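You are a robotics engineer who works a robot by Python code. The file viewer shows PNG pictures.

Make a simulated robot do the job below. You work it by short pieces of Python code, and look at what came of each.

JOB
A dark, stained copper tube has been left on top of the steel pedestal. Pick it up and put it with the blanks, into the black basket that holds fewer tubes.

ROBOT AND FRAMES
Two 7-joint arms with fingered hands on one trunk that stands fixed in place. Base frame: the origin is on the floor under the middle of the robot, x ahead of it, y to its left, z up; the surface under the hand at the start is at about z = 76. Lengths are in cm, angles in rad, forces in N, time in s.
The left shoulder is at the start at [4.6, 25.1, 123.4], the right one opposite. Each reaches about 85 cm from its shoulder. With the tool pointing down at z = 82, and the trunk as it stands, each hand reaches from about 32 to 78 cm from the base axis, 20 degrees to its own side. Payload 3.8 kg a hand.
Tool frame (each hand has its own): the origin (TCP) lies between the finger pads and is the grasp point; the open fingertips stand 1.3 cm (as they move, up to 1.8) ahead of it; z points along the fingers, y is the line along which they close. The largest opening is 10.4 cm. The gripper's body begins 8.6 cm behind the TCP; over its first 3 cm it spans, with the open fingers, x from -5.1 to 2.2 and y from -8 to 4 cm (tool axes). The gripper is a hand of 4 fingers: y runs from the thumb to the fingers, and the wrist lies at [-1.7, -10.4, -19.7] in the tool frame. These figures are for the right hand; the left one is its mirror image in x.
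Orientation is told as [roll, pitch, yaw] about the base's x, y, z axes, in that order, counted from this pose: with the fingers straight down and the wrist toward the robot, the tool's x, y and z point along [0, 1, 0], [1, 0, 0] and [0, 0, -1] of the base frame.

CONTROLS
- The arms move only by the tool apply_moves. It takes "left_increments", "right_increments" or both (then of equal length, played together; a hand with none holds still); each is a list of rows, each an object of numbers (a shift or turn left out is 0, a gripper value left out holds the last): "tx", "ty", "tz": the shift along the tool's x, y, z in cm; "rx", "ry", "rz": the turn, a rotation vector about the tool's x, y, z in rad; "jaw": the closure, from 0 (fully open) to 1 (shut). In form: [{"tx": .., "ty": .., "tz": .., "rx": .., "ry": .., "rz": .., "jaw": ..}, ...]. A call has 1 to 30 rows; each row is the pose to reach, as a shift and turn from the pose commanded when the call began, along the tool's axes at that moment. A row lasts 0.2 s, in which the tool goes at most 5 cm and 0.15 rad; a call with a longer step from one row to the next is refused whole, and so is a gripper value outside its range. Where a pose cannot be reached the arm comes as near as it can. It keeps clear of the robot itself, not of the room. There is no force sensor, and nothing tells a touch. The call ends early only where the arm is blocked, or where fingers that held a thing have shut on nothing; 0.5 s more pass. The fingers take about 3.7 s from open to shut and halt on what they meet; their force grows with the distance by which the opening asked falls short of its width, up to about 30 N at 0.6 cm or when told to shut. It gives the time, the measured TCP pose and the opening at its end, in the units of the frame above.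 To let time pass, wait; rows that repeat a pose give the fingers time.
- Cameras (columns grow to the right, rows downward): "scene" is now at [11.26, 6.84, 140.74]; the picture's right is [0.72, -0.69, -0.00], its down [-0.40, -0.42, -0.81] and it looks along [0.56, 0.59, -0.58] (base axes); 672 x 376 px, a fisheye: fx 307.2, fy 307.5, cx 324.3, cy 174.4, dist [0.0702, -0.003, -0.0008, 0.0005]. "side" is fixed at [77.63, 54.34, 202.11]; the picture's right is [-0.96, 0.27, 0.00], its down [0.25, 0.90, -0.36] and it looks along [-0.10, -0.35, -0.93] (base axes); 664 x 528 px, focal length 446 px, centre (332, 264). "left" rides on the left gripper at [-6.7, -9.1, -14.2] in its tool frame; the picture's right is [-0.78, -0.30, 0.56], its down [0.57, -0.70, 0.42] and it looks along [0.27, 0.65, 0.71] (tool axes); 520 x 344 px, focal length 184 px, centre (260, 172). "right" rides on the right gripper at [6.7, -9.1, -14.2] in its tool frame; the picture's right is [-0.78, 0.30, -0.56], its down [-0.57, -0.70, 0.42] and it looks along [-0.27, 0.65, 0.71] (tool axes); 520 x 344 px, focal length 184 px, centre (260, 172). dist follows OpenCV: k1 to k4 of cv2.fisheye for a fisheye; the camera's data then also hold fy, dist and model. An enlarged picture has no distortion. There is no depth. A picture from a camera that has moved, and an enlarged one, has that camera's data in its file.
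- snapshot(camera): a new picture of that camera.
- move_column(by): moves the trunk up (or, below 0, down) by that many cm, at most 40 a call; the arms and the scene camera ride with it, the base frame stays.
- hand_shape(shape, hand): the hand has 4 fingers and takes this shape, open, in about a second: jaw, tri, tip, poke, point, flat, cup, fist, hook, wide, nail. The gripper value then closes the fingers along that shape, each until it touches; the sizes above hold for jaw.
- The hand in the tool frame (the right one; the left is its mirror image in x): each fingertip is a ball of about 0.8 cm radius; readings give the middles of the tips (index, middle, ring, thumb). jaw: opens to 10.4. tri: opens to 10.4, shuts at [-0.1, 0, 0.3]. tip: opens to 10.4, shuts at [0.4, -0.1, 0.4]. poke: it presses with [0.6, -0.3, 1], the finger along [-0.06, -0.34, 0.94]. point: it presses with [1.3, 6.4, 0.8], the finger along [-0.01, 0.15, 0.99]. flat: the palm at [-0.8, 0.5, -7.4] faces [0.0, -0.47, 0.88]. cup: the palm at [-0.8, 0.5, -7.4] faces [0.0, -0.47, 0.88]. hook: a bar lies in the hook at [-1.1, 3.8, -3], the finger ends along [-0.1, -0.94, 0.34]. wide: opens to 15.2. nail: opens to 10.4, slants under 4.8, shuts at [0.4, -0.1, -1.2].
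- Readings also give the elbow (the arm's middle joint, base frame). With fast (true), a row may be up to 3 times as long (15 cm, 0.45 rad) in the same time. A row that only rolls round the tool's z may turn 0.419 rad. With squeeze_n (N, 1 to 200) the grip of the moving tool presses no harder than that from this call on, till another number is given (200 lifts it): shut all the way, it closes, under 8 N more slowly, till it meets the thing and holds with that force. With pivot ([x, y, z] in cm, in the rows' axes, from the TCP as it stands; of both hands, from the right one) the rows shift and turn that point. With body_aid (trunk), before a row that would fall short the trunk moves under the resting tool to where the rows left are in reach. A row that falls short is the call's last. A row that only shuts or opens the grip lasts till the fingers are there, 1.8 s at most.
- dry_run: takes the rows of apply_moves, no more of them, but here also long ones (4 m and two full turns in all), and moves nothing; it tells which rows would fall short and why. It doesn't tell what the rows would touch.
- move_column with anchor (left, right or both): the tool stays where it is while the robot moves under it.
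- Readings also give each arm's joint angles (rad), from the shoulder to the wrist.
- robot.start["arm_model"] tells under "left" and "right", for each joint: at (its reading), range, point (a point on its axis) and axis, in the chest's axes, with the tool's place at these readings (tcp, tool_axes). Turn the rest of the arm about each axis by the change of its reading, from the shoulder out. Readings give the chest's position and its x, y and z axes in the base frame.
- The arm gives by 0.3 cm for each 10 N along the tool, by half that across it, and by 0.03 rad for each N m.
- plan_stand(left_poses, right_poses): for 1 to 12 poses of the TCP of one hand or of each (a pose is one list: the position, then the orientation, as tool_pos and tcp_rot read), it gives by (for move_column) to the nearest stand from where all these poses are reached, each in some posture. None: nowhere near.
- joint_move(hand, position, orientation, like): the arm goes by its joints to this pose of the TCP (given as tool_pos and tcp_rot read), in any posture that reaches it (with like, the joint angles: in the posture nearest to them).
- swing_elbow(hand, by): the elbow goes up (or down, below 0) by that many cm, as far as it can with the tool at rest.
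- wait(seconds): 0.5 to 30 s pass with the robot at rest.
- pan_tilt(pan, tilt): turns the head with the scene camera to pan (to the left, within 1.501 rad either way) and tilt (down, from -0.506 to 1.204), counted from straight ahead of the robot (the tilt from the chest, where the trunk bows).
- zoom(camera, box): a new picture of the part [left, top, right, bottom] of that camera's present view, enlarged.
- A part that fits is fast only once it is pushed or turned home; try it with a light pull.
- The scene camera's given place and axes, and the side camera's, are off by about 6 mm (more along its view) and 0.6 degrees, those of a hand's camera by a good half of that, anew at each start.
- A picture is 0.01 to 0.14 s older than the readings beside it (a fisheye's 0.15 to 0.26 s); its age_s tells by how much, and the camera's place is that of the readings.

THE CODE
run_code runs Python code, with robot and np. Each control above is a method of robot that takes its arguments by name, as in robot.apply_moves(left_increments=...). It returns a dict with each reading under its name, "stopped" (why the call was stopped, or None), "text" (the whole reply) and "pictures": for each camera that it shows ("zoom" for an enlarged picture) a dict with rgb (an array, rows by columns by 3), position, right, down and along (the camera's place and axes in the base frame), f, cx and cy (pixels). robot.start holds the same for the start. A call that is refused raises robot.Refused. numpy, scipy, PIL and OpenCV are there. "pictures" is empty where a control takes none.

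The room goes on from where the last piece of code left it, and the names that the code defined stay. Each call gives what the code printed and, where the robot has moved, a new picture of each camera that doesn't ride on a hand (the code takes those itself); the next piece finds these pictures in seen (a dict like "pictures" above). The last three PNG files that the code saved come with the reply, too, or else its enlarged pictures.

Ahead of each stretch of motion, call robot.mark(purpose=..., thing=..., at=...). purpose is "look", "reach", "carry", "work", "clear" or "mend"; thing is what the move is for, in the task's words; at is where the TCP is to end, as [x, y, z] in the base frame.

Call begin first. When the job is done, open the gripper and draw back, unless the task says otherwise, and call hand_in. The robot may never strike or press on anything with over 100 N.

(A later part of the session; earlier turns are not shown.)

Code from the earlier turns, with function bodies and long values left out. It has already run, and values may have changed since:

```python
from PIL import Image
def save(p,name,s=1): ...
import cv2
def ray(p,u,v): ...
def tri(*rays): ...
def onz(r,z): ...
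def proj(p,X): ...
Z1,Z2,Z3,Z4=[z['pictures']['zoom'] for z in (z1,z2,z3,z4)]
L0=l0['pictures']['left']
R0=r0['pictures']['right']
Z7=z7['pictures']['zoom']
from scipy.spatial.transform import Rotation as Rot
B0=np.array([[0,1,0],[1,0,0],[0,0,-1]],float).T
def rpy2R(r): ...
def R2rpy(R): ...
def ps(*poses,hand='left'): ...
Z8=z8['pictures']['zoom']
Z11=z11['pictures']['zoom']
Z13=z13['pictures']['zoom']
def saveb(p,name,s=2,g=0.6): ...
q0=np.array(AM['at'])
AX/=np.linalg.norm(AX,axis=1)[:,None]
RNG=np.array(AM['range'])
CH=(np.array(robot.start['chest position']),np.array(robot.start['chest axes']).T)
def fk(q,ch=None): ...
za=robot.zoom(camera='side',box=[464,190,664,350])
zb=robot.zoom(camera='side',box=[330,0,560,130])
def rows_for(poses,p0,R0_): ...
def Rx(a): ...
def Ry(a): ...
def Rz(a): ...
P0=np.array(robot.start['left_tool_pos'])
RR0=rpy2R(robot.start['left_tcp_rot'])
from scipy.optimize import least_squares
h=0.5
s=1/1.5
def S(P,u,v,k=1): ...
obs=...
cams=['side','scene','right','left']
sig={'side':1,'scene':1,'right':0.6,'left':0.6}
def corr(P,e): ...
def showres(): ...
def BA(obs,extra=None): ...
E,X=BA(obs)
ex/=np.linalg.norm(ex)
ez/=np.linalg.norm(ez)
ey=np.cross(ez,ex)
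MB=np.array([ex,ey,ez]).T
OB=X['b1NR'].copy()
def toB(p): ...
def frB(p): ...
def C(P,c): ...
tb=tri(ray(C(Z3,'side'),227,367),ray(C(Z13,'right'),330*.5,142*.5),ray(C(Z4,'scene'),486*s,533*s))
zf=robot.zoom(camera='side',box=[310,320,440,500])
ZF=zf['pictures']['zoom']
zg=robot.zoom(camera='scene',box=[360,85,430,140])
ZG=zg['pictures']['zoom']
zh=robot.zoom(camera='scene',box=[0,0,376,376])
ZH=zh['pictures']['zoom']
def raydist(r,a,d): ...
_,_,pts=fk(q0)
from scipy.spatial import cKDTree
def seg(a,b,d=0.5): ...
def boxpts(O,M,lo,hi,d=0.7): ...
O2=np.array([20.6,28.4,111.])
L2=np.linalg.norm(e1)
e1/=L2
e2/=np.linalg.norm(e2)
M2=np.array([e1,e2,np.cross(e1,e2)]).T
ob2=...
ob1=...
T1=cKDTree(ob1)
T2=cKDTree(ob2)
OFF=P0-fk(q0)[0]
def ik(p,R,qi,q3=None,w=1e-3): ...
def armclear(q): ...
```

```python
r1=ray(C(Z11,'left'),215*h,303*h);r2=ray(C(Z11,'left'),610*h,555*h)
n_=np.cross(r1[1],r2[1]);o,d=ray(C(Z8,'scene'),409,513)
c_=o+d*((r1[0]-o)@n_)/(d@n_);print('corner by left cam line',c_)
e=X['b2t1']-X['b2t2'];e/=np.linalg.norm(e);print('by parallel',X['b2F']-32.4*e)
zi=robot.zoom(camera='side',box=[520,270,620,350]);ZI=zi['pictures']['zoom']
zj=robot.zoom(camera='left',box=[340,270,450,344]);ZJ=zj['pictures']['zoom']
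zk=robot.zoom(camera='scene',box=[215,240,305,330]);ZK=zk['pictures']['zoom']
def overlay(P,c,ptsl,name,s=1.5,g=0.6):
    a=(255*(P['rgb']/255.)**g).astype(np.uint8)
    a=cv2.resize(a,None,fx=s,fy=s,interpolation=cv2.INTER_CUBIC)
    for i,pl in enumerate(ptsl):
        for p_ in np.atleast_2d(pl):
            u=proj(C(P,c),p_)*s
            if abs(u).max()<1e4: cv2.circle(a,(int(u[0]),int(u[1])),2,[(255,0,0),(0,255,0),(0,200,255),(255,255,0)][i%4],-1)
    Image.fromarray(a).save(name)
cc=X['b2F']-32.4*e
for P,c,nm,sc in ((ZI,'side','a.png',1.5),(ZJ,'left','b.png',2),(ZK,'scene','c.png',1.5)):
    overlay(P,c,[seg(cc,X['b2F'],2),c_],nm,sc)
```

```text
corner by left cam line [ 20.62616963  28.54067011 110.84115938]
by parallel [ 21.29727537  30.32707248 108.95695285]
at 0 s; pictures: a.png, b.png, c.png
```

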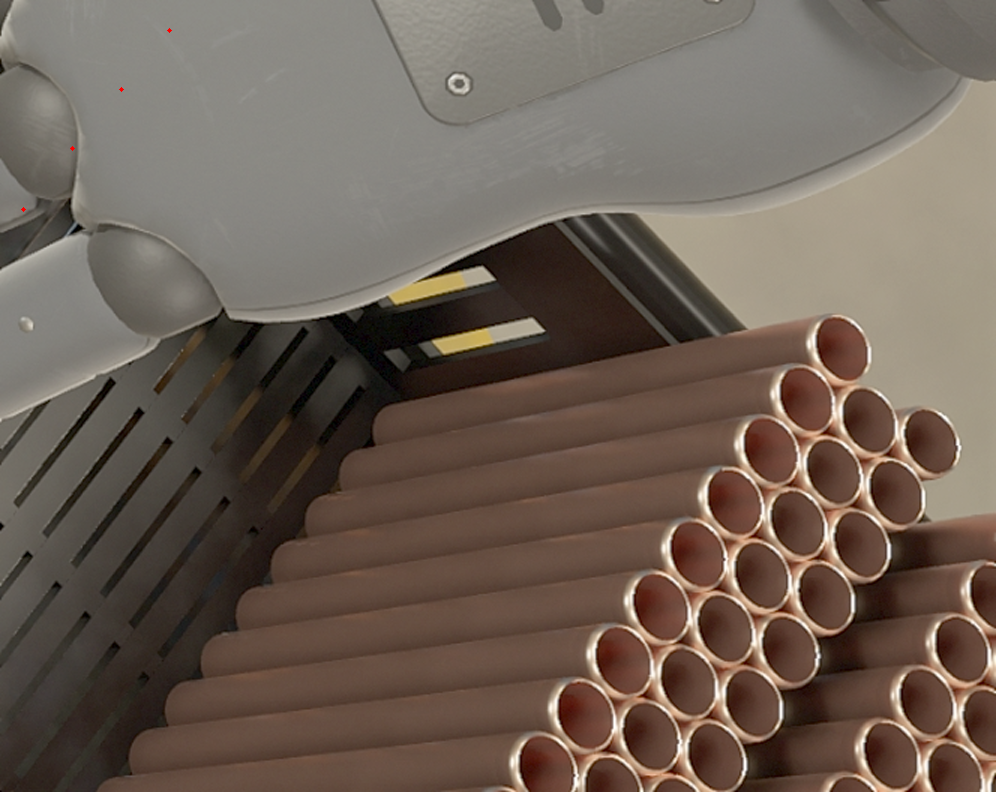

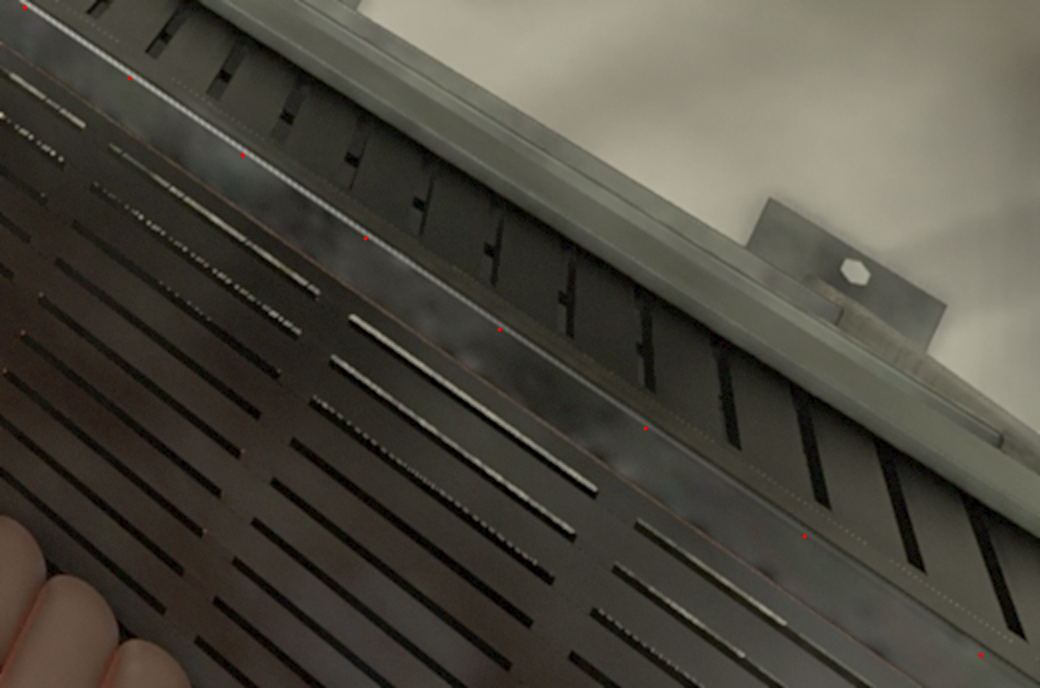

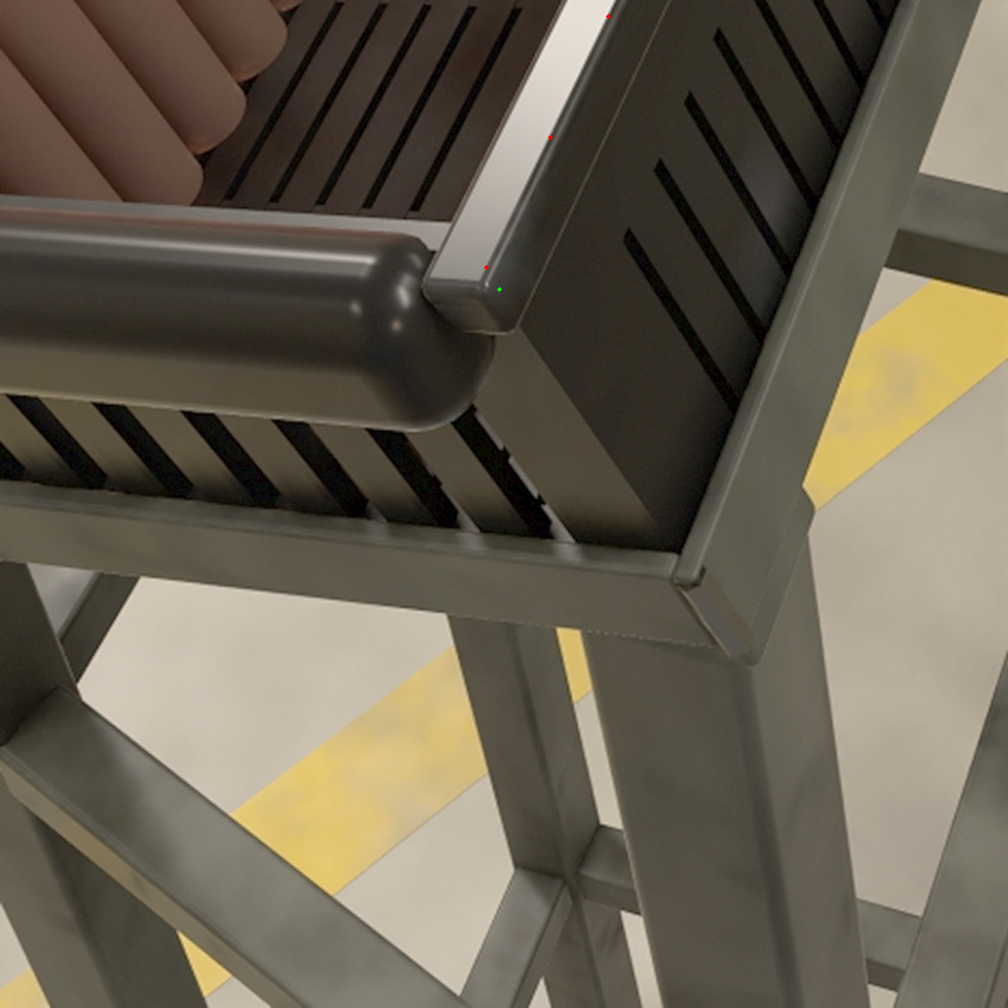

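```python
from scipy.spatial.transform import Slerp
from scipy.interpolate import CubicSpline,PchipInterpolator
def jac(q):
    p,R,pt=fk(q);J=np.zeros((6,7));Rr=CH[1].copy()
    for i in range(7):
        a=Rr@AX[i];J[:3,i]=np.cross(a,p-pt[i]);J[3:,i]=a*20
        Rr=Rr@Rot.from_rotvec(AX[i]*(q[i]-q0[i])).as_matrix()
    return J,p,R
def track(q,poses,sub=3):
    out=[];q=q.copy()
    for ps_ in poses:
        for it in range(8):
            J,p,R=jac(q);e=np.r_[ps_[0]-OFF-p,20*Rot.from_matrix(ps_[1]@R.T).as_rotvec()]
            q=np.clip(q+(0.4 if it<3 else 1)*J.T@np.linalg.solve(J@J.T+0.05*np.eye(6),e),RNG[:,0]-.01,RNG[:,1]+.01)
        out.append(q.copy())
    return out
# hand model (left), spheres in tool frame
def handsph(g=2.0):
    S_=[]
    for x in (-1.0,1.1,3.3):
        for p_ in np.vstack([seg([x,g,0.4],[x*1.1,g*0.6+2.2,-3.5]),seg([x*1.1,g*0.6+2.2,-3.5],[x*1.1,2.5,-8])]): S_.append([*p_,0.85 if p_[2]>-1 else 1.2])
    for p_ in np.vstack([seg([0,-g,0.3],[0,-g*0.6-2.2,-4]),seg([0,-g*0.6-2.2,-4],[0,-3.5,-9])]): S_.append([*p_,0.85 if p_[2]>-1 else (1.3 if p_[2]>-4 else 1.8)])
    for x in (-0.5,1.5,3.2):
        for p_ in seg([x,2,-8.8],[x,-4,-13]): S_.append([*p_,2.3])
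    for p_ in seg([1.7,-4.5,-13],[1.7,-10.4,-19.7]): S_.append([*p_,4.0])
    for p_ in seg([1.7,-7,-15.5],[-6.7,-9.1,-14.2]): S_.append([*p_,1.5])
    S_.append([-7,-9.8,-15,3.0])
    return np.array(S_)
HS=handsph(2.2)
def handclear(p,R,HS=HS):
    W=p+HS[:,:3]@R.T
    o=[]
    for T in (T2,T1):
        d=T.query(W)[0]-HS[:,3];o.append(round(d.min(),1))
    return np.array(o),HS[d.argmin(),:3].round(1)
Rg=Ry(-20)@Rz(-90)@B0
def smooth(u): return u*u*(3-2*u)
def line(pa,Ra,pb,Rb,n):
    sl=Slerp([0,1],Rot.from_matrix([Ra,Rb]))
    return [(np.array(pa)+u*(np.array(pb)-pa),sl(u).as_matrix()) for u in np.linspace(0,1,n+1)[1:]]
path=line(P0,RR0,[60,8,105],Rg,14)+line([60,8,105],Rg,[63.5,6.9,77.4],Rg,8)
for (p_,R_),q in zip(path,track(q0,path)): print(p_.round(1),q.round(2),fk(q)[2][3].round(1),armclear(q),handclear(p_,R_)[0])
print('joint paths')
for nm,qi,q3 in (('high',[1.4,.15,-2.2,.8,2.7,-.5,-1.8],-2.2),('alt',[1.4,.1,-2.45,.8,-.1,.5,1.2],-2.45),('in',[.87,-.3,.5,.8,.16,-1.2,-1.95],0.5)):
    qe,e=ik(np.array([62.5,6.9,81.5]),Rg,np.array(qi),q3);print(nm,qe.round(2),e)
    for u in np.linspace(0,1,9):
        q=q0+u*(qe-q0);p_,R_,pt=fk(q);print('  ',p_.round(1),pt[3].round(1),armclear(q),handclear(p_,R_)[0])
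```

```text
[ 45.   38.3 134.9] [ 1.97  1.08 -0.9   1.69  1.5  -1.92  0.45] [ 20.5  52.4 130.6] [ 8.1 39.9] [22.4 24.5]
[ 46.2  35.9 132.6] [ 1.89  1.08 -0.9   1.75  1.52 -1.83  0.41] [ 20.8  52.5 129.4] [ 7.5 38.8] [20.7 21.8]
[ 47.3  33.6 130.3] [ 1.83  1.08 -0.91  1.81  1.53 -1.74  0.36] [ 21.3  52.4 128.3] [ 7.  37.1] [19.4 19. ]
[ 48.5  31.3 128. ] [ 1.77  1.06 -0.92  1.85  1.53 -1.65  0.3 ] [ 22.   52.2 127.3] [ 6.5 35. ] [18.7 16.7]
[ 49.6  28.9 125.7] [ 1.71  1.04 -0.93  1.87  1.52 -1.57  0.23] [ 22.8  51.7 126.3] [ 6.  32.7] [18.5 14.9]
[ 50.8  26.6 123.4] [ 1.65  1.01 -0.95  1.88  1.51 -1.49  0.15] [ 23.8  51.1 125.3] [ 5.4 30.2] [18.9 14. ]
[ 51.9  24.3 121.1] [ 1.6   0.97 -0.97  1.88  1.49 -1.42  0.06] [ 24.9  50.3 124.2] [ 4.7 27.7] [18.8 13.9]
[ 53.1  22.  118.8] [ 1.56  0.92 -0.99  1.87  1.47 -1.36 -0.03] [ 26.1  49.3 123.1] [ 3.6 25.2] [18.3 14.8]
[ 54.2  19.6 116.5] [ 1.52  0.87 -1.01  1.84  1.46 -1.31 -0.14] [ 27.4  48.1 122. ] [ 2.4 22.7] [17.9 15.6]
[ 55.4  17.3 114.2] [ 1.48  0.81 -1.04  1.79  1.46 -1.26 -0.26] [ 28.7  46.7 120.9] [ 1.6 20.3] [17.9 16.4]
[ 56.5  15.  111.9] [ 1.45  0.74 -1.07  1.73  1.46 -1.22 -0.39] [ 29.9  45.  119.8] [ 1.5 18.1] [18.4 17.3]
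[ 57.7  12.7 109.6] [ 1.42  0.67 -1.09  1.66  1.47 -1.19 -0.53] [ 31.1  43.1 118.8] [ 2.2 16.2] [19.2 18. ]
[ 58.8  10.3 107.3] [ 1.4   0.59 -1.11  1.57  1.48 -1.16 -0.68] [ 32.3  41.  117.8] [ 1.8 14.6] [20.1 17.9]
[ 60.   8. 105.] [ 1.38  0.51 -1.13  1.46  1.5  -1.15 -0.84] [ 33.4  38.6 116.9] [ 0.3 13.5] [21.  17.8]
[ 60.4   7.9 101.6] [ 1.33  0.5  -1.15  1.43  1.48 -1.1  -0.88] [ 33.1  38.3 115.3] [-1.1 12.4] [19.2 16.2]
[60.9  7.7 98.1] [ 1.28  0.49 -1.17  1.39  1.46 -1.04 -0.93] [ 32.8  37.8 113.8] [-2.8 11.7] [17.1 15.1]
[61.3  7.6 94.6] [ 1.23  0.46 -1.18  1.34  1.45 -0.99 -0.98] [ 32.6  37.1 112.3] [-4.1 11.4] [15.3 14.3]
[61.8  7.4 91.2] [ 1.18  0.43 -1.19  1.27  1.45 -0.94 -1.04] [ 32.4  36.2 110.8] [-4.9 11.1] [14.  13.6]
[62.2  7.3 87.8] [ 1.14  0.4  -1.2   1.18  1.46 -0.9  -1.12] [ 32.1  35.  109.4] [-4.9 10.7] [13.3 12.6]
[62.6  7.2 84.3] [ 1.1   0.35 -1.2   1.06  1.48 -0.85 -1.22] [ 31.9  33.5 108.1] [-4.9 10.5] [13.4 12.2]
[63.1  7.  80.9] [ 1.06  0.28 -1.18  0.92  1.51 -0.82 -1.34] [ 31.8  31.4 106.9] [-4.8 10.7] [14.1 12.3]
[63.5  6.9 77.4] [ 1.03  0.19 -1.15  0.73  1.57 -0.79 -1.51] [ 31.7  28.6 106. ] [-4.9 11.2] [15.4 12.3]
joint paths
high [ 1.51  0.25 -2.2   0.99  2.69 -0.41 -1.69] 5.033515694475046e-08
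   [ 43.4  40.6 137.4] [ 20.2  52.2 131.8] [ 8.7 40.7] [24.4 27.6]
   [ 48.7  34.2 131.8] [ 23.6  50.1 131.3] [ 8.7 36.4] [21.1 19.4]
   [ 52.5  27.8 125.4] [ 26.7  47.8 130.3] [ 8.8 29.6] [20.2 13.7]
   [ 55.2  21.8 118.5] [ 29.4  45.2 128.8] [ 9.  22.3] [17.3 14.1]
   [ 57.2  16.4 111.2] [ 31.7  42.5 127. ] [ 9.2 15.4] [16.6 14.7]
   [ 58.6  12.  103.7] [ 33.5  39.7 124.8] [ 8.3 10.4] [16.  11.8]
   [59.8  8.8 96. ] [ 34.8  36.8 122.4] [5.8 8.6] [12.5 10.8]
   [60.9  7.2 88.5] [ 35.6  33.8 119.9] [4.1 9.5] [11.8 11.2]
   [62.   7.  81.7] [ 35.9  30.9 117.3] [ 3.6 10.7] [14.1 12.6]
alt [ 1.6   0.17 -2.45  0.99  0.07  0.38  1.13] 5.811380741844744e-08
   [ 43.4  40.6 137.4] [ 20.2  52.2 131.8] [ 8.7 40.7] [24.4 27.6]
   [ 54.4  37.2 133.8] [ 23.8  49.9 131.6] [ 8.9 36.1] [22.9 20.3]
   [ 63.8  34.  128.9] [ 27.   47.3 130.8] [ 9.2 28.9] [22.2 14.7]
   [ 71.   30.1 123.2] [ 29.9  44.4 129.5] [ 9.5 21.6] [18.6  9.9]
   [ 75.8  25.  116.9] [ 32.2  41.4 127.9] [10.  15.1] [17.5  8.3]
   [ 77.5  18.7 109.5] [ 34.1  38.3 126. ] [ 9.3 10.9] [15.9 12.2]
   [ 75.6  12.3 100.7] [ 35.4  35.1 123.9] [7.5 9.7] [12.9 11.9]
   [70.1  7.7 90.9] [ 36.2  31.9 121.7] [ 6.6 10.4] [12.5 11.7]
   [62.   7.  81.7] [ 36.6  28.8 119.6] [ 6.3 11.2] [14.1 12.6]
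in [ 0.82 -0.39  0.5   0.99  0.1  -1.41 -1.91] 3.295851415163954e-08
   [ 43.4  40.6 137.4] [ 20.2  52.2 131.8] [ 8.7 40.7] [24.4 27.6]
   [ 49.5  37.1 137.8] [ 25.4  48.8 130.8] [ 8.5 35.1] [25.7 25.4]
   [ 55.5  33.5 136.5] [ 29.9  44.7 128.2] [ 8.2 28.8] [26.6 23.3]
   [ 61.2  30.1 133.1] [ 33.3  40.2 124.3] [ 5.6 22.8] [26.8 19.5]
   [ 66.1  26.9 127.2] [ 35.1  35.3 119.7] [ 0.5 17.7] [21.8 14.7]
   [ 69.6  23.6 118.4] [ 35.4  30.1 114.7] [-0.4 13.3] [16.6 10.4]
   [ 70.8  19.5 107.2] [ 34.1  24.8 109.9] [-0.7  8.9] [13.   9.8]
   [68.5 14.1 94.3] [ 31.2  19.4 105.8] [1.3 7.7] [9.4 8. ]
   [62.   7.  81.7] [ 27.1  14.2 102.8] [ 4.8 12.2] [14.1 12.6]
at 0 s; pictures: none, as the robot has not moved
```

```python
dn=-np.array([0,0,1.])+MB[2,2]*MB[:,2];dn/=np.linalg.norm(dn);dB=MB.T@dn;print('downhill in B',dB,np.degrees(np.arctan2(dB[1],dB[0])))
SH=fk(q0)[2][1]+OFF
def place(th,dx,xb,gap,ang,roll,hh=0.0):
    # tube centre in B, tube direction ang, hand rolled about tube
    yb=24.6-gap-6.5*abs(np.sin(np.radians(ang)))-0.8*abs(np.cos(np.radians(ang)))
    Rt=MB@Rz(ang)@Rx(-roll)
    c=frB([xb,yb,-8.35+0.8+hh])
    return c+Rt@np.array([dx,0,0.7]),Rt@Ry(-th)@Rz(-90)@B0
for th,dx in ((25,0),(20,-1.8),(22,-1),(15,-3)):
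    for ang in (97.7,110,70,50):
        for xb,roll in ((8,0),(9,0),(9,8),(11,8),(11,16),(13,16)):
            p_,R_=place(th,dx,xb,0.8,ang,roll)
            w=p_+R_@np.array([1.68,-10.44,-19.65])
            if np.linalg.norm(w-SH)<62.2: print(th,dx,ang,xb,roll,p_.round(1),w.round(1),np.linalg.norm(w-SH).round(1),*handclear(p_,R_))
```

```text
downhill in B [-1.34288081e-01  9.90942335e-01  2.68171882e-16] 97.71745510306101
25 0 97.7 8 0 [ 69.9  51.  102. ] [ 59.7  47.9 121.6] 59.2 [8.3 0.6] [ -7.   -9.8 -15. ]
25 0 97.7 9 0 [ 70.9  50.9 102. ] [ 60.7  47.8 121.6] 60.1 [8.6 0.6] [ -7.   -9.8 -15. ]
25 0 97.7 9 8 [ 70.8  50.9 102. ] [ 58.2  47.2 120. ] 57.6 [ 6.7 -0.9] [ -7.   -9.8 -15. ]
25 0 97.7 11 8 [ 72.8  50.9 102.1] [ 60.2  47.1 120.1] 59.4 [ 7.3 -0.7] [ -7.   -9.8 -15. ]
25 0 97.7 11 16 [ 72.7  50.9 102.1] [ 58.   46.4 118.2] 57.2 [ 5.3 -2.5] [ -7.   -9.8 -15. ]
25 0 97.7 13 16 [ 74.7  50.8 102.1] [ 60.   46.4 118.2] 59.0 [ 6.  -1.5] [ -7.   -9.8 -15. ]
25 0 110 8 0 [ 69.9  51.1 101.9] [ 61.6  46.2 122. ] 60.3 [9.1 0.9] [ -7.   -9.8 -15. ]
25 0 110 9 0 [ 70.9  51.1 102. ] [ 62.6  46.2 122.1] 61.2 [9.4 0.9] [ -7.   -9.8 -15. ]
25 0 110 9 8 [ 70.9  51.1 102. ] [ 60.2  45.  120.6] 58.6 [ 7.5 -0.6] [ -7.   -9.8 -15. ]
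25 0 110 11 8 [ 72.9  51.  102. ] [ 62.2  44.9 120.7] 60.5 [ 8.2 -0.6] [ -7.   -9.8 -15. ]
25 0 110 11 16 [ 72.8  51.  102. ] [ 60.   43.8 118.9] 58.1 [ 6.2 -2.4] [ -7.   -9.8 -15. ]
25 0 110 13 16 [ 74.8  50.9 102.1] [ 62.   43.7 118.9] 60.0 [ 7.2 -2.3] [ -7.   -9.8 -15. ]
25 0 70 8 0 [ 69.9  51.1 101.9] [ 57.3  53.3 120.2] 59.3 [3.7 1. ] [ 0.  -3.5 -8.5]
25 0 70 9 0 [ 70.9  51.1 102. ] [ 58.3  53.3 120.2] 60.2 [4.6 1.8] [ -7.   -9.8 -15. ]
25 0 70 9 8 [ 70.9  51.1 102. ] [ 55.9  53.8 118.3] 58.5 [3.  0.8] [ 0.  -3.5 -9. ]
25 0 70 11 8 [ 72.9  51.1 102. ] [ 57.9  53.7 118.4] 60.2 [4.9 0.4] [ -7.   -9.8 -15. ]
25 0 70 11 16 [ 72.8  51.1 102. ] [ 55.8  54.1 116.2] 58.8 [ 3.5 -0.1] [  1.7  -4.5 -13. ]
25 0 70 13 16 [ 74.8  51.  102.1] [ 57.8  54.  116.3] 60.5 [ 5.4 -1.1] [ -7.   -9.8 -15. ]
25 0 50 8 0 [ 70.   52.  101.7] [ 57.3  58.3 118.9] 62.0 [2.7 0.5] [ 0.  -3.5 -8.5]
25 0 50 9 8 [ 70.9  52.  101.7] [ 56.4  59.6 116.9] 62.1 [2.9 0.4] [ 0.  -3.5 -9. ]
20 -1.8 97.7 8 0 [ 70.1  49.2 102.4] [ 59.8  47.8 122.1] 59.2 [9.3 1.7] [ -7.   -9.8 -15. ]
20 -1.8 97.7 9 0 [ 71.1  49.2 102.4] [ 60.7  47.8 122.2] 60.1 [9.6 1.7] [ -7.   -9.8 -15. ]
20 -1.8 97.7 9 8 [ 71.   49.2 102.4] [ 58.2  47.2 120.6] 57.5 [7.7 0.2] [ -7.   -9.8 -15. ]
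20 -1.8 97.7 11 8 [ 73.   49.1 102.5] [ 60.2  47.1 120.6] 59.3 [8.2 0.2] [ -7.   -9.8 -15. ]
20 -1.8 97.7 11 16 [ 72.9  49.1 102.5] [ 57.8  46.4 118.7] 57.0 [ 6.2 -1.5] [ -7.   -9.8 -15. ]
20 -1.8 97.7 13 16 [ 74.9  49.  102.5] [ 59.8  46.3 118.8] 58.8 [ 6.8 -1.1] [ -7.   -9.8 -15. ]
20 -1.8 110 8 0 [ 70.5  49.5 102.4] [ 61.7  46.2 122.6] 60.3 [10.1  1.9] [ -7.   -9.8 -15. ]
20 -1.8 110 9 0 [ 71.5  49.4 102.4] [ 62.7  46.1 122.6] 61.2 [10.4  1.9] [ -7.   -9.8 -15. ]
20 -1.8 110 9 8 [ 71.4  49.4 102.4] [ 60.2  45.  121.2] 58.5 [8.5 0.4] [ -7.   -9.8 -15. ]
20 -1.8 110 11 8 [ 73.4  49.3 102.5] [ 62.2  44.9 121.2] 60.4 [9.2 0.4] [ -7.   -9.8 -15. ]
20 -1.8 110 11 16 [ 73.3  49.3 102.4] [ 59.9  43.7 119.4] 58.0 [ 7.1 -1.3] [ -7.   -9.8 -15. ]
20 -1.8 110 13 16 [ 75.3  49.2 102.5] [ 61.9  43.6 119.5] 59.8 [ 8.  -1.3] [ -7.   -9.8 -15. ]
20 -1.8 70 8 0 [ 69.3  49.5 102.3] [ 57.2  53.3 120.7] 59.3 [4.  0.6] [ 0.  -3.5 -8. ]
20 -1.8 70 9 0 [ 70.3  49.5 102.4] [ 58.2  53.2 120.8] 60.1 [4.9 1.6] [ 0.  -3.5 -8. ]
20 -1.8 70 9 8 [ 70.2  49.5 102.3] [ 55.8  53.8 118.9] 58.4 [2.9 0.4] [ 0.  -3.5 -9. ]
20 -1.8 70 11 8 [ 72.2  49.5 102.4] [ 57.8  53.7 118.9] 60.1 [4.8 1.4] [ -7.   -9.8 -15. ]
20 -1.8 70 11 16 [ 72.1  49.5 102.4] [ 55.6  54.1 116.7] 58.6 [3.2 0.1] [  1.7  -4.5 -13. ]
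20 -1.8 70 13 16 [ 74.1  49.4 102.4] [ 57.6  54.1 116.8] 60.3 [ 5.1 -0.2] [ -7.   -9.8 -15. ]
20 -1.8 50 8 0 [ 68.8  50.7 102. ] [ 57.2  58.4 119.5] 61.9 [ 2.3 -0.1] [ 0.  -3.5 -8. ]
20 -1.8 50 9 8 [ 69.7  50.7 102. ] [ 56.2  59.6 117.4] 61.9 [ 2.2 -0.2] [ 0.  -3.5 -8.5]
22 -1 97.7 8 0 [ 70.   50.  102.2] [ 59.7  47.9 121.9] 59.2 [8.9 1.2] [ -7.   -9.8 -15. ]
22 -1 97.7 9 0 [ 71.   50.  102.3] [ 60.7  47.9 121.9] 60.1 [9.2 1.2] [ -7.   -9.8 -15. ]
22 -1 97.7 9 8 [ 70.9  50.  102.2] [ 58.2  47.3 120.3] 57.5 [ 7.3 -0.2] [ -7.   -9.8 -15. ]
22 -1 97.7 11 8 [ 72.9  49.9 102.3] [ 60.2  47.2 120.4] 59.4 [ 7.9 -0.2] [ -7.   -9.8 -15. ]
22 -1 97.7 11 16 [ 72.8  49.9 102.3] [ 57.9  46.5 118.5] 57.1 [ 5.9 -1.9] [ -7.   -9.8 -15. ]
22 -1 97.7 13 16 [ 74.8  49.8 102.4] [ 59.9  46.4 118.5] 58.9 [ 6.5 -1.3] [ -7.   -9.8 -15. ]
22 -1 110 8 0 [ 70.2  50.2 102.2] [ 61.6  46.3 122.4] 60.3 [9.7 1.5] [ -7.   -9.8 -15. ]
22 -1 110 9 0 [ 71.2  50.2 102.2] [ 62.6  46.2 122.4] 61.2 [10.   1.5] [ -7.   -9.8 -15. ]
22 -1 110 9 8 [ 71.2  50.2 102.2] [ 60.2  45.  120.9] 58.6 [ 8.1 -0. ] [ -7.   -9.8 -15. ]
22 -1 110 11 8 [ 73.2  50.1 102.3] [ 62.2  45.  121. ] 60.4 [ 8.8 -0. ] [ -7.   -9.8 -15. ]
22 -1 110 11 16 [ 73.1  50.  102.3] [ 60.   43.8 119.2] 58.0 [ 6.7 -1.7] [ -7.   -9.8 -15. ]
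22 -1 110 13 16 [ 75.1  50.  102.3] [ 61.9  43.7 119.3] 59.9 [ 7.7 -1.7] [ -7.   -9.8 -15. ]
22 -1 70 8 0 [ 69.6  50.2 102.2] [ 57.3  53.3 120.5] 59.3 [3.8 0.8] [ 0.  -3.5 -8. ]
22 -1 70 9 0 [ 70.6  50.2 102.2] [ 58.3  53.3 120.5] 60.2 [4.7 1.8] [ 0.  -3.5 -8. ]
22 -1 70 9 8 [ 70.5  50.2 102.2] [ 55.9  53.9 118.7] 58.5 [2.9 0.6] [ 0.  -3.5 -9. ]
22 -1 70 11 8 [ 72.5  50.2 102.2] [ 57.9  53.8 118.7] 60.2 [4.8 1. ] [ -7.   -9.8 -15. ]
22 -1 70 11 16 [ 72.4  50.2 102.2] [ 55.7  54.2 116.5] 58.7 [3.3 0.1] [  1.7  -4.5 -13. ]
22 -1 70 13 16 [ 74.4  50.1 102.3] [ 57.7  54.1 116.6] 60.4 [ 5.2 -0.6] [ -7.   -9.8 -15. ]
22 -1 50 8 0 [ 69.3  51.3 101.9] [ 57.3  58.4 119.3] 62.0 [2.4 0.2] [ 0.  -3.5 -8. ]
22 -1 50 9 8 [ 70.2  51.3 101.9] [ 56.4  59.7 117.2] 62.1 [2.5 0.1] [ 0.  -3.5 -9. ]
15 -3 97.7 8 0 [ 70.2  48.1 102.7] [ 59.7  48.4 122.4] 59.3 [10.3  2.5] [ 0.  -3.5 -4. ]
15 -3 97.7 9 0 [ 71.2  48.  102.7] [ 60.7  48.4 122.4] 60.2 [10.5  2.6] [ -7.   -9.8 -15. ]
15 -3 97.7 9 8 [ 71.1  48.  102.7] [ 58.   47.7 120.8] 57.6 [8.2 1.1] [ -7.   -9.8 -15. ]
15 -3 97.7 11 8 [ 73.1  48.  102.8] [ 60.   47.6 120.9] 59.4 [9.1 1.2] [ -7.   -9.8 -15. ]
15 -3 97.7 11 16 [ 73.   48.  102.8] [ 57.7  46.9 118.9] 57.0 [ 6.6 -0.6] [ -7.   -9.8 -15. ]
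15 -3 97.7 13 16 [ 75.   47.9 102.8] [ 59.7  46.9 119. ] 58.8 [ 7.6 -0.4] [ -7.   -9.8 -15. ]
15 -3 110 8 0 [ 70.9  48.4 102.6] [ 61.5  46.7 122.8] 60.4 [11.   2.8] [ -7.   -9.8 -15. ]
15 -3 110 9 0 [ 71.9  48.3 102.7] [ 62.5  46.7 122.9] 61.3 [11.3  2.8] [ -7.   -9.8 -15. ]
15 -3 110 9 8 [ 71.8  48.3 102.7] [ 60.   45.5 121.4] 58.5 [9.4 1.3] [ -7.   -9.8 -15. ]
15 -3 110 11 8 [ 73.8  48.2 102.7] [ 62.   45.4 121.5] 60.4 [10.   1.3] [ -7.   -9.8 -15. ]
15 -3 110 11 16 [ 73.7  48.2 102.7] [ 59.7  44.2 119.6] 57.9 [ 7.9 -0.4] [ -7.   -9.8 -15. ]
15 -3 110 13 16 [ 75.7  48.1 102.8] [ 61.7  44.1 119.7] 59.7 [ 8.7 -0.4] [ -7.   -9.8 -15. ]
15 -3 70 8 0 [ 68.8  48.4 102.6] [ 57.4  53.8 121. ] 59.6 [4.4 0.4] [ 0.  -3.5 -7.5]
15 -3 70 9 0 [ 69.8  48.4 102.6] [ 58.4  53.8 121. ] 60.5 [5.2 1.4] [ 0.  -3.5 -7.5]
15 -3 70 9 8 [ 69.7  48.4 102.6] [ 55.9  54.3 119.1] 58.7 [3.  0.3] [ 0.  -3.5 -8.5]
15 -3 70 11 8 [ 71.7  48.4 102.7] [ 57.9  54.3 119.2] 60.4 [4.8 1.8] [  1.7  -4.5 -13. ]
15 -3 70 11 16 [ 71.6  48.4 102.6] [ 55.7  54.7 117. ] 58.9 [3.  0.3] [  1.7  -4.5 -13. ]
15 -3 70 13 16 [ 73.6  48.3 102.7] [ 57.7  54.6 117. ] 60.6 [5.  0.6] [ -7.   -9.8 -15. ]
at 0 s; pictures: none, as the robot has not moved
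```

```python
zl=robot.zoom(camera='side',box=[560,150,664,280]);ZL=zl['pictures']['zoom']
zm=robot.zoom(camera='side',box=[440,0,520,50]);ZM=zm['pictures']['zoom']
def camaxes(P):
    o=P['position'];return [seg(o,o+3*P['right'],1),seg(o,o+3*P['down'],1),seg(o,o-3*P['along'],1)]
overlay(ZL,'side',camaxes(L0)+[[P0+RR0@np.array([1.68,-10.44,-19.65])]],'a.png',2,0.7)
overlay(ZM,'side',camaxes(R0),'b.png',1.5,0.7)
ZA=za['pictures']['zoom'];ZB=zb['pictures']['zoom']
PR=np.array(robot.start['right_tool_pos']);RRr=rpy2R(robot.start['right_tcp_rot'])
overlay(ZA,'side',[[P0+RR0@np.array(t) for t in robot.start['left_fingertips']]],'c1.png',1.5,0.7)
overlay(ZB,'side',[[PR+RRr@np.array(t) for t in robot.start['right_fingertips']]],'c2.png',1.5,0.7)
a=np.array(Image.open('c1.png'))[350:750,:500];b=np.array(Image.open('c2.png'))[:400,:500]
Image.fromarray(np.hstack([a,b])).save('c.png')
```

```text
at 0 s; pictures: c1.png, c2.png, c.png
```

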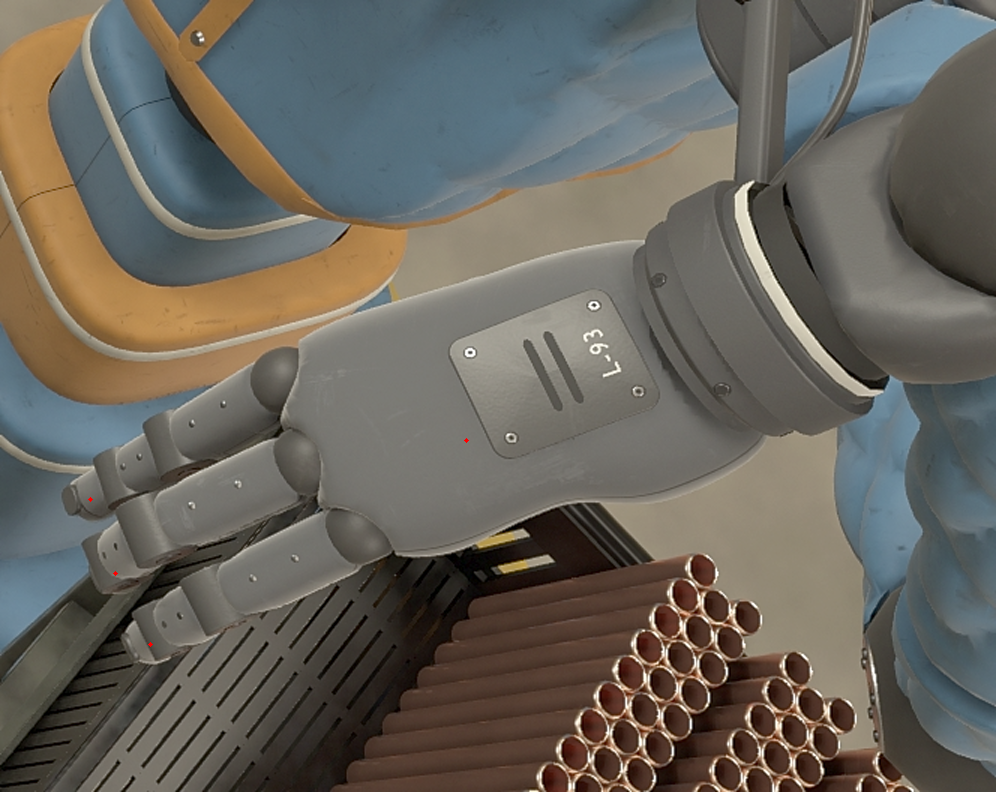

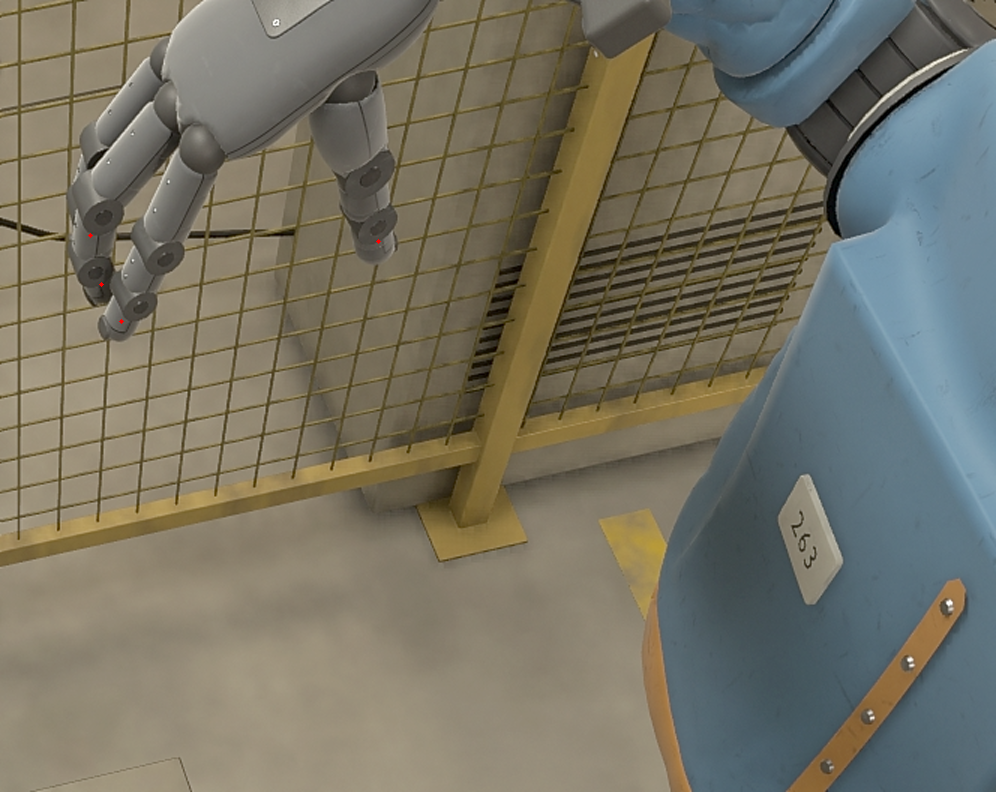

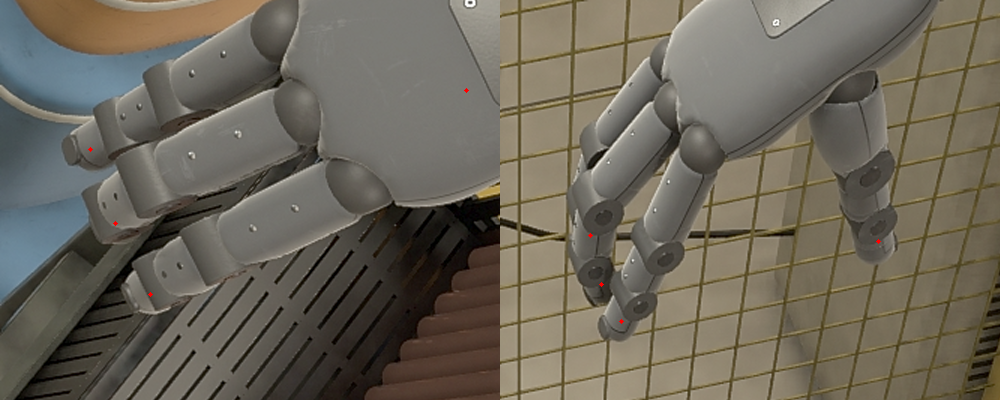

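View /workdir/runs/start0/a.png

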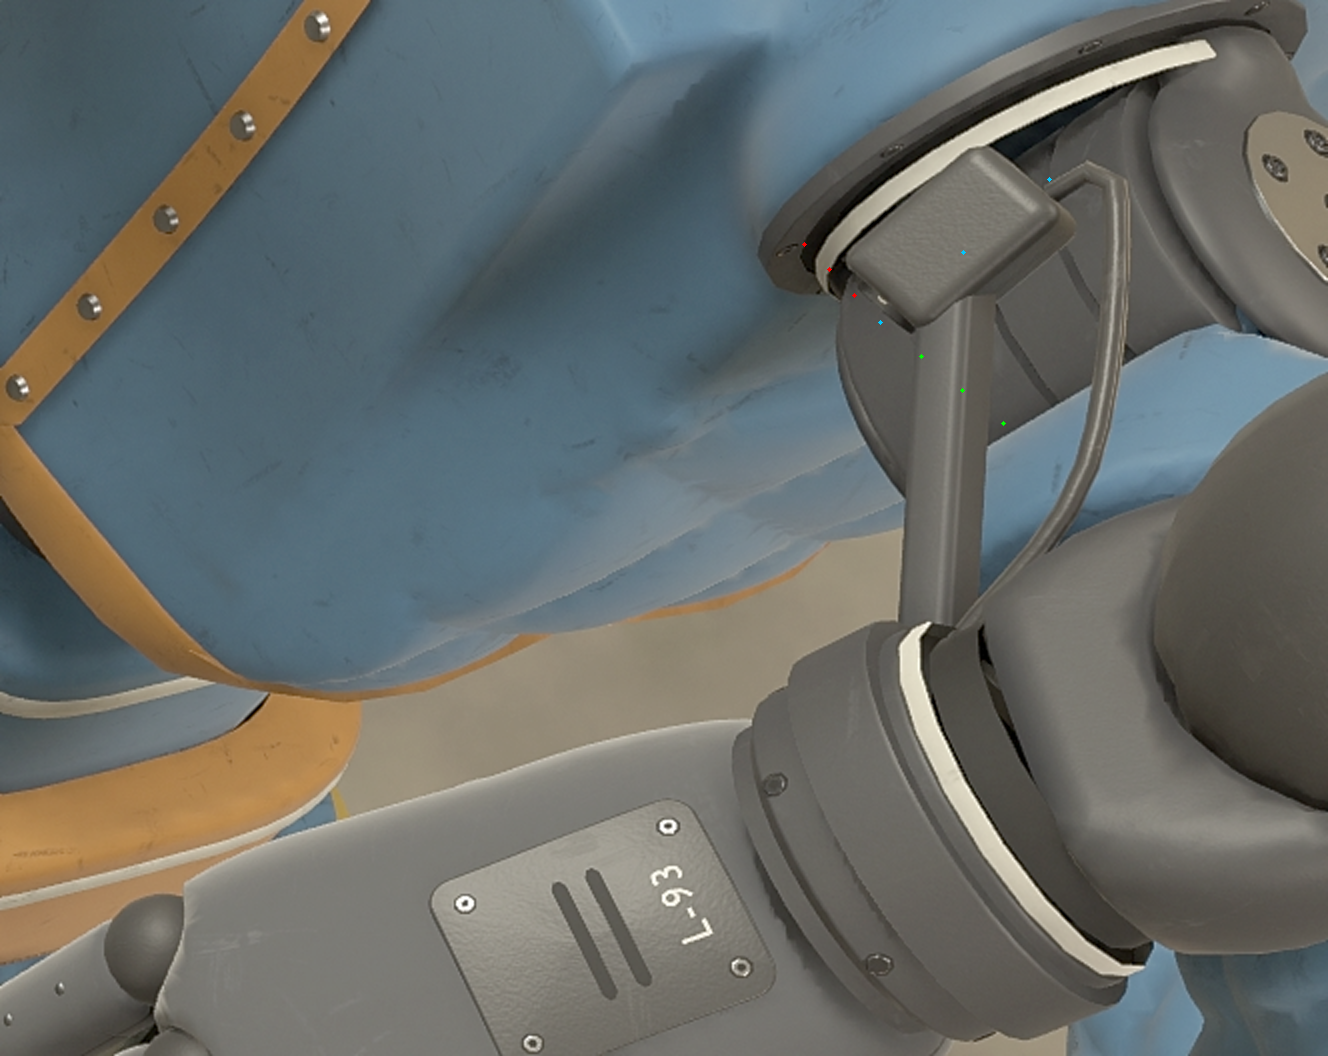

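View /workdir/runs/start0/b.png

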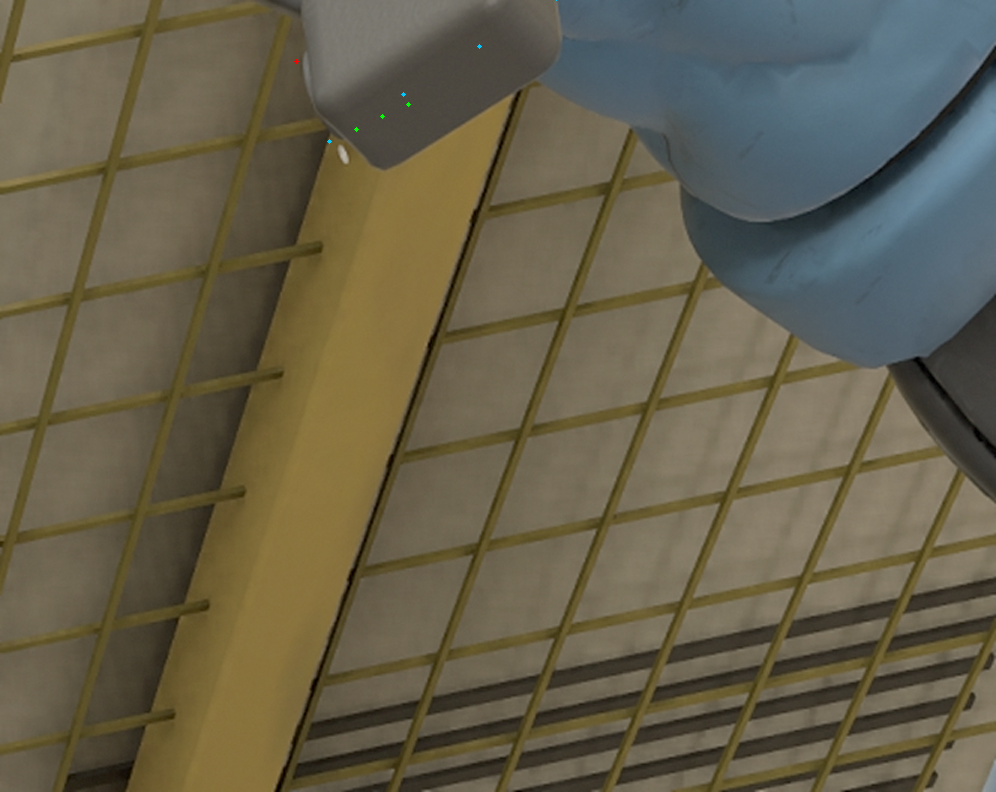

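```python
HS=handsph(2.2);HS[-1]=[-7.05,-9.95,-15.1,2.0]
HS[(HS[:,3]==1.5),3]=0.9
TH=14;Rg=Ry(-TH)@Rz(-90)@B0;Pg=np.array([62.9,6.9,77.45])
for q3 in (-2.3,-2.25,-2.2,-2.1,-2.0,-1.8):
    qg,e=ik(Pg,Rg,np.array([1.4,.15,-2.2,.6,2.7,-.5,-1.8]),q3);print(qg.round(2),round(e,2),armclear(qg))
Ppre=np.array([62.6,6.9,86]);Rpre=Ry(-8)@Rz(-90)@B0
for q3 in (-2.3,-2.25,-2.2):
    qpre,e=ik(Ppre,Rpre,np.array([1.4,.15,-2.2,.6,2.7,-.5,-1.8]),q3);print('pre',qpre.round(2),round(e,2),armclear(qpre))
    path=line(Ppre,Rpre,Pg,Rg,6)
    for (p_,R_),q in zip(path,track(qpre,path)): print('    ',p_.round(1),q.round(2),fk(q)[2][3].round(1),armclear(q))
qpre,e=ik(Ppre,Rpre,qpre,-2.3)
HO=handsph(6)
for u in np.linspace(0,1,13):
    q=q0+u*(qpre-q0);p_,R_,pt=fk(q);print('  ',p_.round(1),pt[3].round(1),armclear(q),handclear(p_,R_,HO)[0],'to right hand',round(np.linalg.norm((p_+HO[:,:3]@R_.T)[:,None]-(PR+(HO[:,:3]*[-1,1,1])@RRr.T)[None],axis=2).min(),1))
Pp,Rp=place(TH,-2.4,9,0.8,97.7,0)
for q3 in (-2.3,-2,-1.5,-1,-.5):
    q,e=ik(Pp,Rp,np.array([1.6,.5,q3,.7,1.8,-1.2,0]),q3);print('place',q.round(2),round(e,2),armclear(q),handclear(Pp,Rp,HS))
```

```text
[ 1.37  0.1  -2.24  0.6   2.87 -0.64 -1.82] 0.13 [ 2.2 10.9]
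[ 1.37  0.1  -2.23  0.59  2.87 -0.65 -1.82] 0.04 [ 2.1 10.8]
[ 1.36  0.1  -2.2   0.59  2.84 -0.66 -1.81] 0.0 [ 1.9 10.8]
[ 1.34  0.12 -2.1   0.59  2.71 -0.67 -1.77] 0.0 [ 1.3 10.7]
[ 1.31  0.13 -2.    0.59  2.58 -0.68 -1.72] 0.0 [ 0.6 10.6]
[ 1.26  0.15 -1.8   0.59  2.33 -0.72 -1.65] 0.0 [-0.7 10.6]
pre [ 1.59  0.16 -2.29  0.79  2.87 -0.74 -1.62] 0.01 [ 6.2 11. ]
     [62.6  6.9 84.6] [ 1.56  0.15 -2.29  0.77  2.87 -0.72 -1.65] [ 36.5  27.8 118.7] [ 5.6 10.7]
     [62.7  6.9 83.2] [ 1.52  0.15 -2.28  0.75  2.87 -0.7  -1.68] [ 36.4  27.6 117.6] [ 4.9 10.4]
     [62.8  6.9 81.7] [ 1.49  0.14 -2.27  0.72  2.87 -0.68 -1.71] [ 36.2  27.3 116.5] [ 4.2 10.3]
     [62.8  6.9 80.3] [ 1.45  0.13 -2.25  0.68  2.87 -0.67 -1.74] [ 35.9  26.9 115.3] [ 3.5 10.3]
     [62.8  6.9 78.9] [ 1.41  0.11 -2.24  0.64  2.87 -0.66 -1.78] [ 35.6  26.5 114.1] [ 2.8 10.5]
     [62.9  6.9 77.4] [ 1.36  0.1  -2.22  0.59  2.87 -0.65 -1.82] [ 35.2  25.9 112.7] [ 2.1 10.8]
pre [ 1.58  0.17 -2.25  0.79  2.81 -0.75 -1.59] 0.0 [ 5.9 10.8]
     [62.6  6.9 84.6] [ 1.55  0.16 -2.24  0.77  2.81 -0.72 -1.62] [ 36.5  28.  118.4] [ 5.3 10.6]
     [62.7  6.9 83.2] [ 1.51  0.16 -2.23  0.75  2.81 -0.7  -1.65] [ 36.3  27.8 117.3] [ 4.6 10.4]
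     [62.8  6.9 81.7] [ 1.48  0.15 -2.22  0.72  2.81 -0.68 -1.69] [ 36.1  27.5 116.2] [ 3.9 10.3]
     [62.8  6.9 80.3] [ 1.44  0.14 -2.21  0.68  2.81 -0.67 -1.72] [ 35.9  27.1 115.1] [ 3.2 10.3]
     [62.8  6.9 78.9] [ 1.4   0.12 -2.2   0.64  2.81 -0.66 -1.76] [ 35.5  26.7 113.8] [ 2.5 10.5]
     [62.9  6.9 77.4] [ 1.35  0.1  -2.18  0.59  2.81 -0.66 -1.8 ] [ 35.1  26.1 112.5] [ 1.8 10.7]
pre [ 1.56  0.18 -2.2   0.79  2.75 -0.75 -1.57] 0.0 [ 5.6 10.7]
     [62.6  6.9 84.6] [ 1.53  0.17 -2.19  0.77  2.74 -0.73 -1.6 ] [ 36.4  28.3 118. ] [ 4.9 10.5]
     [62.7  6.9 83.2] [ 1.5   0.17 -2.18  0.75  2.74 -0.71 -1.63] [ 36.2  28.1 117. ] [ 4.2 10.3]
     [62.8  6.9 81.7] [ 1.46  0.16 -2.17  0.72  2.74 -0.69 -1.66] [ 36.   27.8 115.9] [ 3.5 10.2]
     [62.8  6.9 80.3] [ 1.42  0.15 -2.16  0.68  2.74 -0.68 -1.69] [ 35.8  27.4 114.8] [ 2.8 10.2]
     [62.8  6.9 78.9] [ 1.38  0.13 -2.15  0.64  2.74 -0.67 -1.73] [ 35.4  26.9 113.6] [ 2.1 10.4]
     [62.9  6.9 77.4] [ 1.34  0.11 -2.13  0.59  2.74 -0.66 -1.78] [ 35.   26.2 112.3] [ 1.5 10.7]
   [ 43.4  40.6 137.4] [ 20.2  52.2 131.8] [ 8.7 40.7] [24.4 25.9] to right hand 34.0
   [ 46.6  36.4 133.7] [ 22.6  50.7 131.7] [ 8.8 38.2] [21.8 20.4] to right hand 31.7
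   [ 49.2  32.2 129.7] [ 24.9  49.  131.4] [ 9.  34.2] [19.4 15.7] to right hand 30.3
   [ 51.3  28.1 125.4] [ 27.1  47.2 130.9] [ 9.2 29.6] [17.9 13.9] to right hand 29.8
   [ 52.8  24.2 121.1] [ 29.   45.3 130.1] [ 9.4 24.9] [17.8 14.9] to right hand 28.2
   [ 54.1  20.6 116.6] [ 30.8  43.3 129.2] [ 9.7 20.3] [17.  13.3] to right hand 26.9
   [ 55.1  17.3 112.1] [ 32.3  41.2 128.1] [10.  16.1] [15.1 13.4] to right hand 27.1
   [ 56.   14.4 107.5] [ 33.6  39.  126.9] [ 9.6 12.6] [14.8 13.5] to right hand 28.5
   [ 57.   11.9 102.9] [ 34.7  36.8 125.5] [ 8.9 10.2] [15.6 11.8] to right hand 30.9
   [58.  10.  98.3] [ 35.5  34.6 124.1] [7.9 9.1] [13.9 11.1] to right hand 33.7
   [59.2  8.5 93.9] [ 36.2  32.4 122.7] [7.3 9.2] [12.6 11.5] to right hand 36.2
   [60.5  7.5 89.8] [ 36.5  30.2 121.2] [ 6.8 10. ] [12.4 11.9] to right hand 38.0
   [62.1  7.  86.2] [ 36.7  27.9 119.7] [ 6.2 11. ] [13.2 12.4] to right hand 39.8
place [ 1.86  0.66 -2.3   0.67  2.18 -0.71 -0.04] 0.0 [8.1 8.3] (array([11.1,  3.3]), array([  1.7,  -4.5, -13. ]))
place [ 1.77  0.71 -2.    0.67  1.89 -0.79  0.02] 0.0 [7.4 8.3] (array([11.1,  3.3]), array([  1.7,  -4.5, -13. ]))
place [ 1.6   0.73 -1.5   0.67  1.49 -0.93  0.04] 0.0 [4.9 8.3] (array([11.1,  3.3]), array([  1.7,  -4.5, -13. ]))
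place [ 1.44  0.69 -1.    0.67  1.13 -1.06 -0.  ] 0.0 [2.1 8.2] (array([11.1,  3.3]), array([  1.7,  -4.5, -13. ]))
place [ 1.32  0.59 -0.5   0.67  0.75 -1.19 -0.1 ] 0.0 [-0.2  7.8] (array([11.1,  3.3]), array([  1.7,  -4.5, -13. ]))
at 0 s; pictures: none, as the robot has not moved
```

```python
qpre,e=ik(Ppre,Rpre,qpre,-2.23)
robot.mark(purpose='reach',thing='dark, stained copper tube',at=[62.9,6.9,77.45])
r=robot.joint_move(hand='left',position=Ppre.tolist(),orientation=R2rpy(Rpre).tolist(),like=qpre.tolist())
print(r['text'])
def st(r):
    global CH
    CH=(np.array(r['chest position']),np.array(r['chest axes']).T)
    q=np.array(r['left_joint angles']);p=np.array(r['left_tool_pos']);R=rpy2R(r['left_tcp_rot'])
    print('q',q,'clear',armclear(q),'model off',(p-fk(q)[0]).round(2))
    print('tips',[(p+R@np.array(t)).round(2).tolist() for t in r['left_fingertips']])
    return p,R,q
p,R,q=st(r);print(qpre.round(3))
l1=robot.snapshot(camera='left');L1=l1['pictures']['left'];save(L1,'a.png',2)
```

```text
time: 3.8
left_tool_pos: [62.55, 6.87, 86.12]
left_tcp_rot: [0.138, -0.001, -1.572]
left_opening: 10.39
left_shape: jaw
left_fingertips: [[-1.26, 5.88, 0.32], [1.13, 5.99, 0.41], [3.51, 5.95, 0.05], [-0.01, -6.04, 0.1]]
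left_joint angles: [1.473, 0.223, -1.932, 0.782, 2.412, -0.813, -1.449]
left_elbow: [35.94, 29.51, 117.43]
right_tool_pos: [50.62, -6.64, 138.47]
right_tcp_rot: [-0.003, 0.003, -0.001]
right_opening: 10.38
right_shape: jaw
right_fingertips: [[1.23, 5.84, 0.23], [-1.11, 6.04, 0.42], [-3.49, 5.98, 0.03], [-0.04, -6.07, 0.06]]
right_joint angles: [2.199, 0.278, -1.21, 1.346, -1.737, 1.878, -2.117]
right_elbow: [31.09, -31.0, 141.17]
trunk travel left (down, up): [-38.6, 37.0]
chest position: [3.06, 0.12, 123.56]
chest axes: [[0.9972, 0.0, -0.0741], [0.0, 1.0, -0.0001], [0.0741, 0.0001, 0.9972]]
head pan, tilt: [0.806, 0.616]
q [ 1.473  0.223 -1.932  0.782  2.412 -0.813 -1.449] clear [ 3.3 10.2] model off [ 0.26 -0.12 -0.25]
tips [[61.34, 0.99, 85.64], [63.72, 0.88, 85.88], [66.03, 0.92, 86.56], [62.56, 12.91, 86.01]]
[ 1.572  0.171 -2.23   0.79   2.786 -0.75  -1.583]
at 4 s; pictures: scene, side, a.png
```

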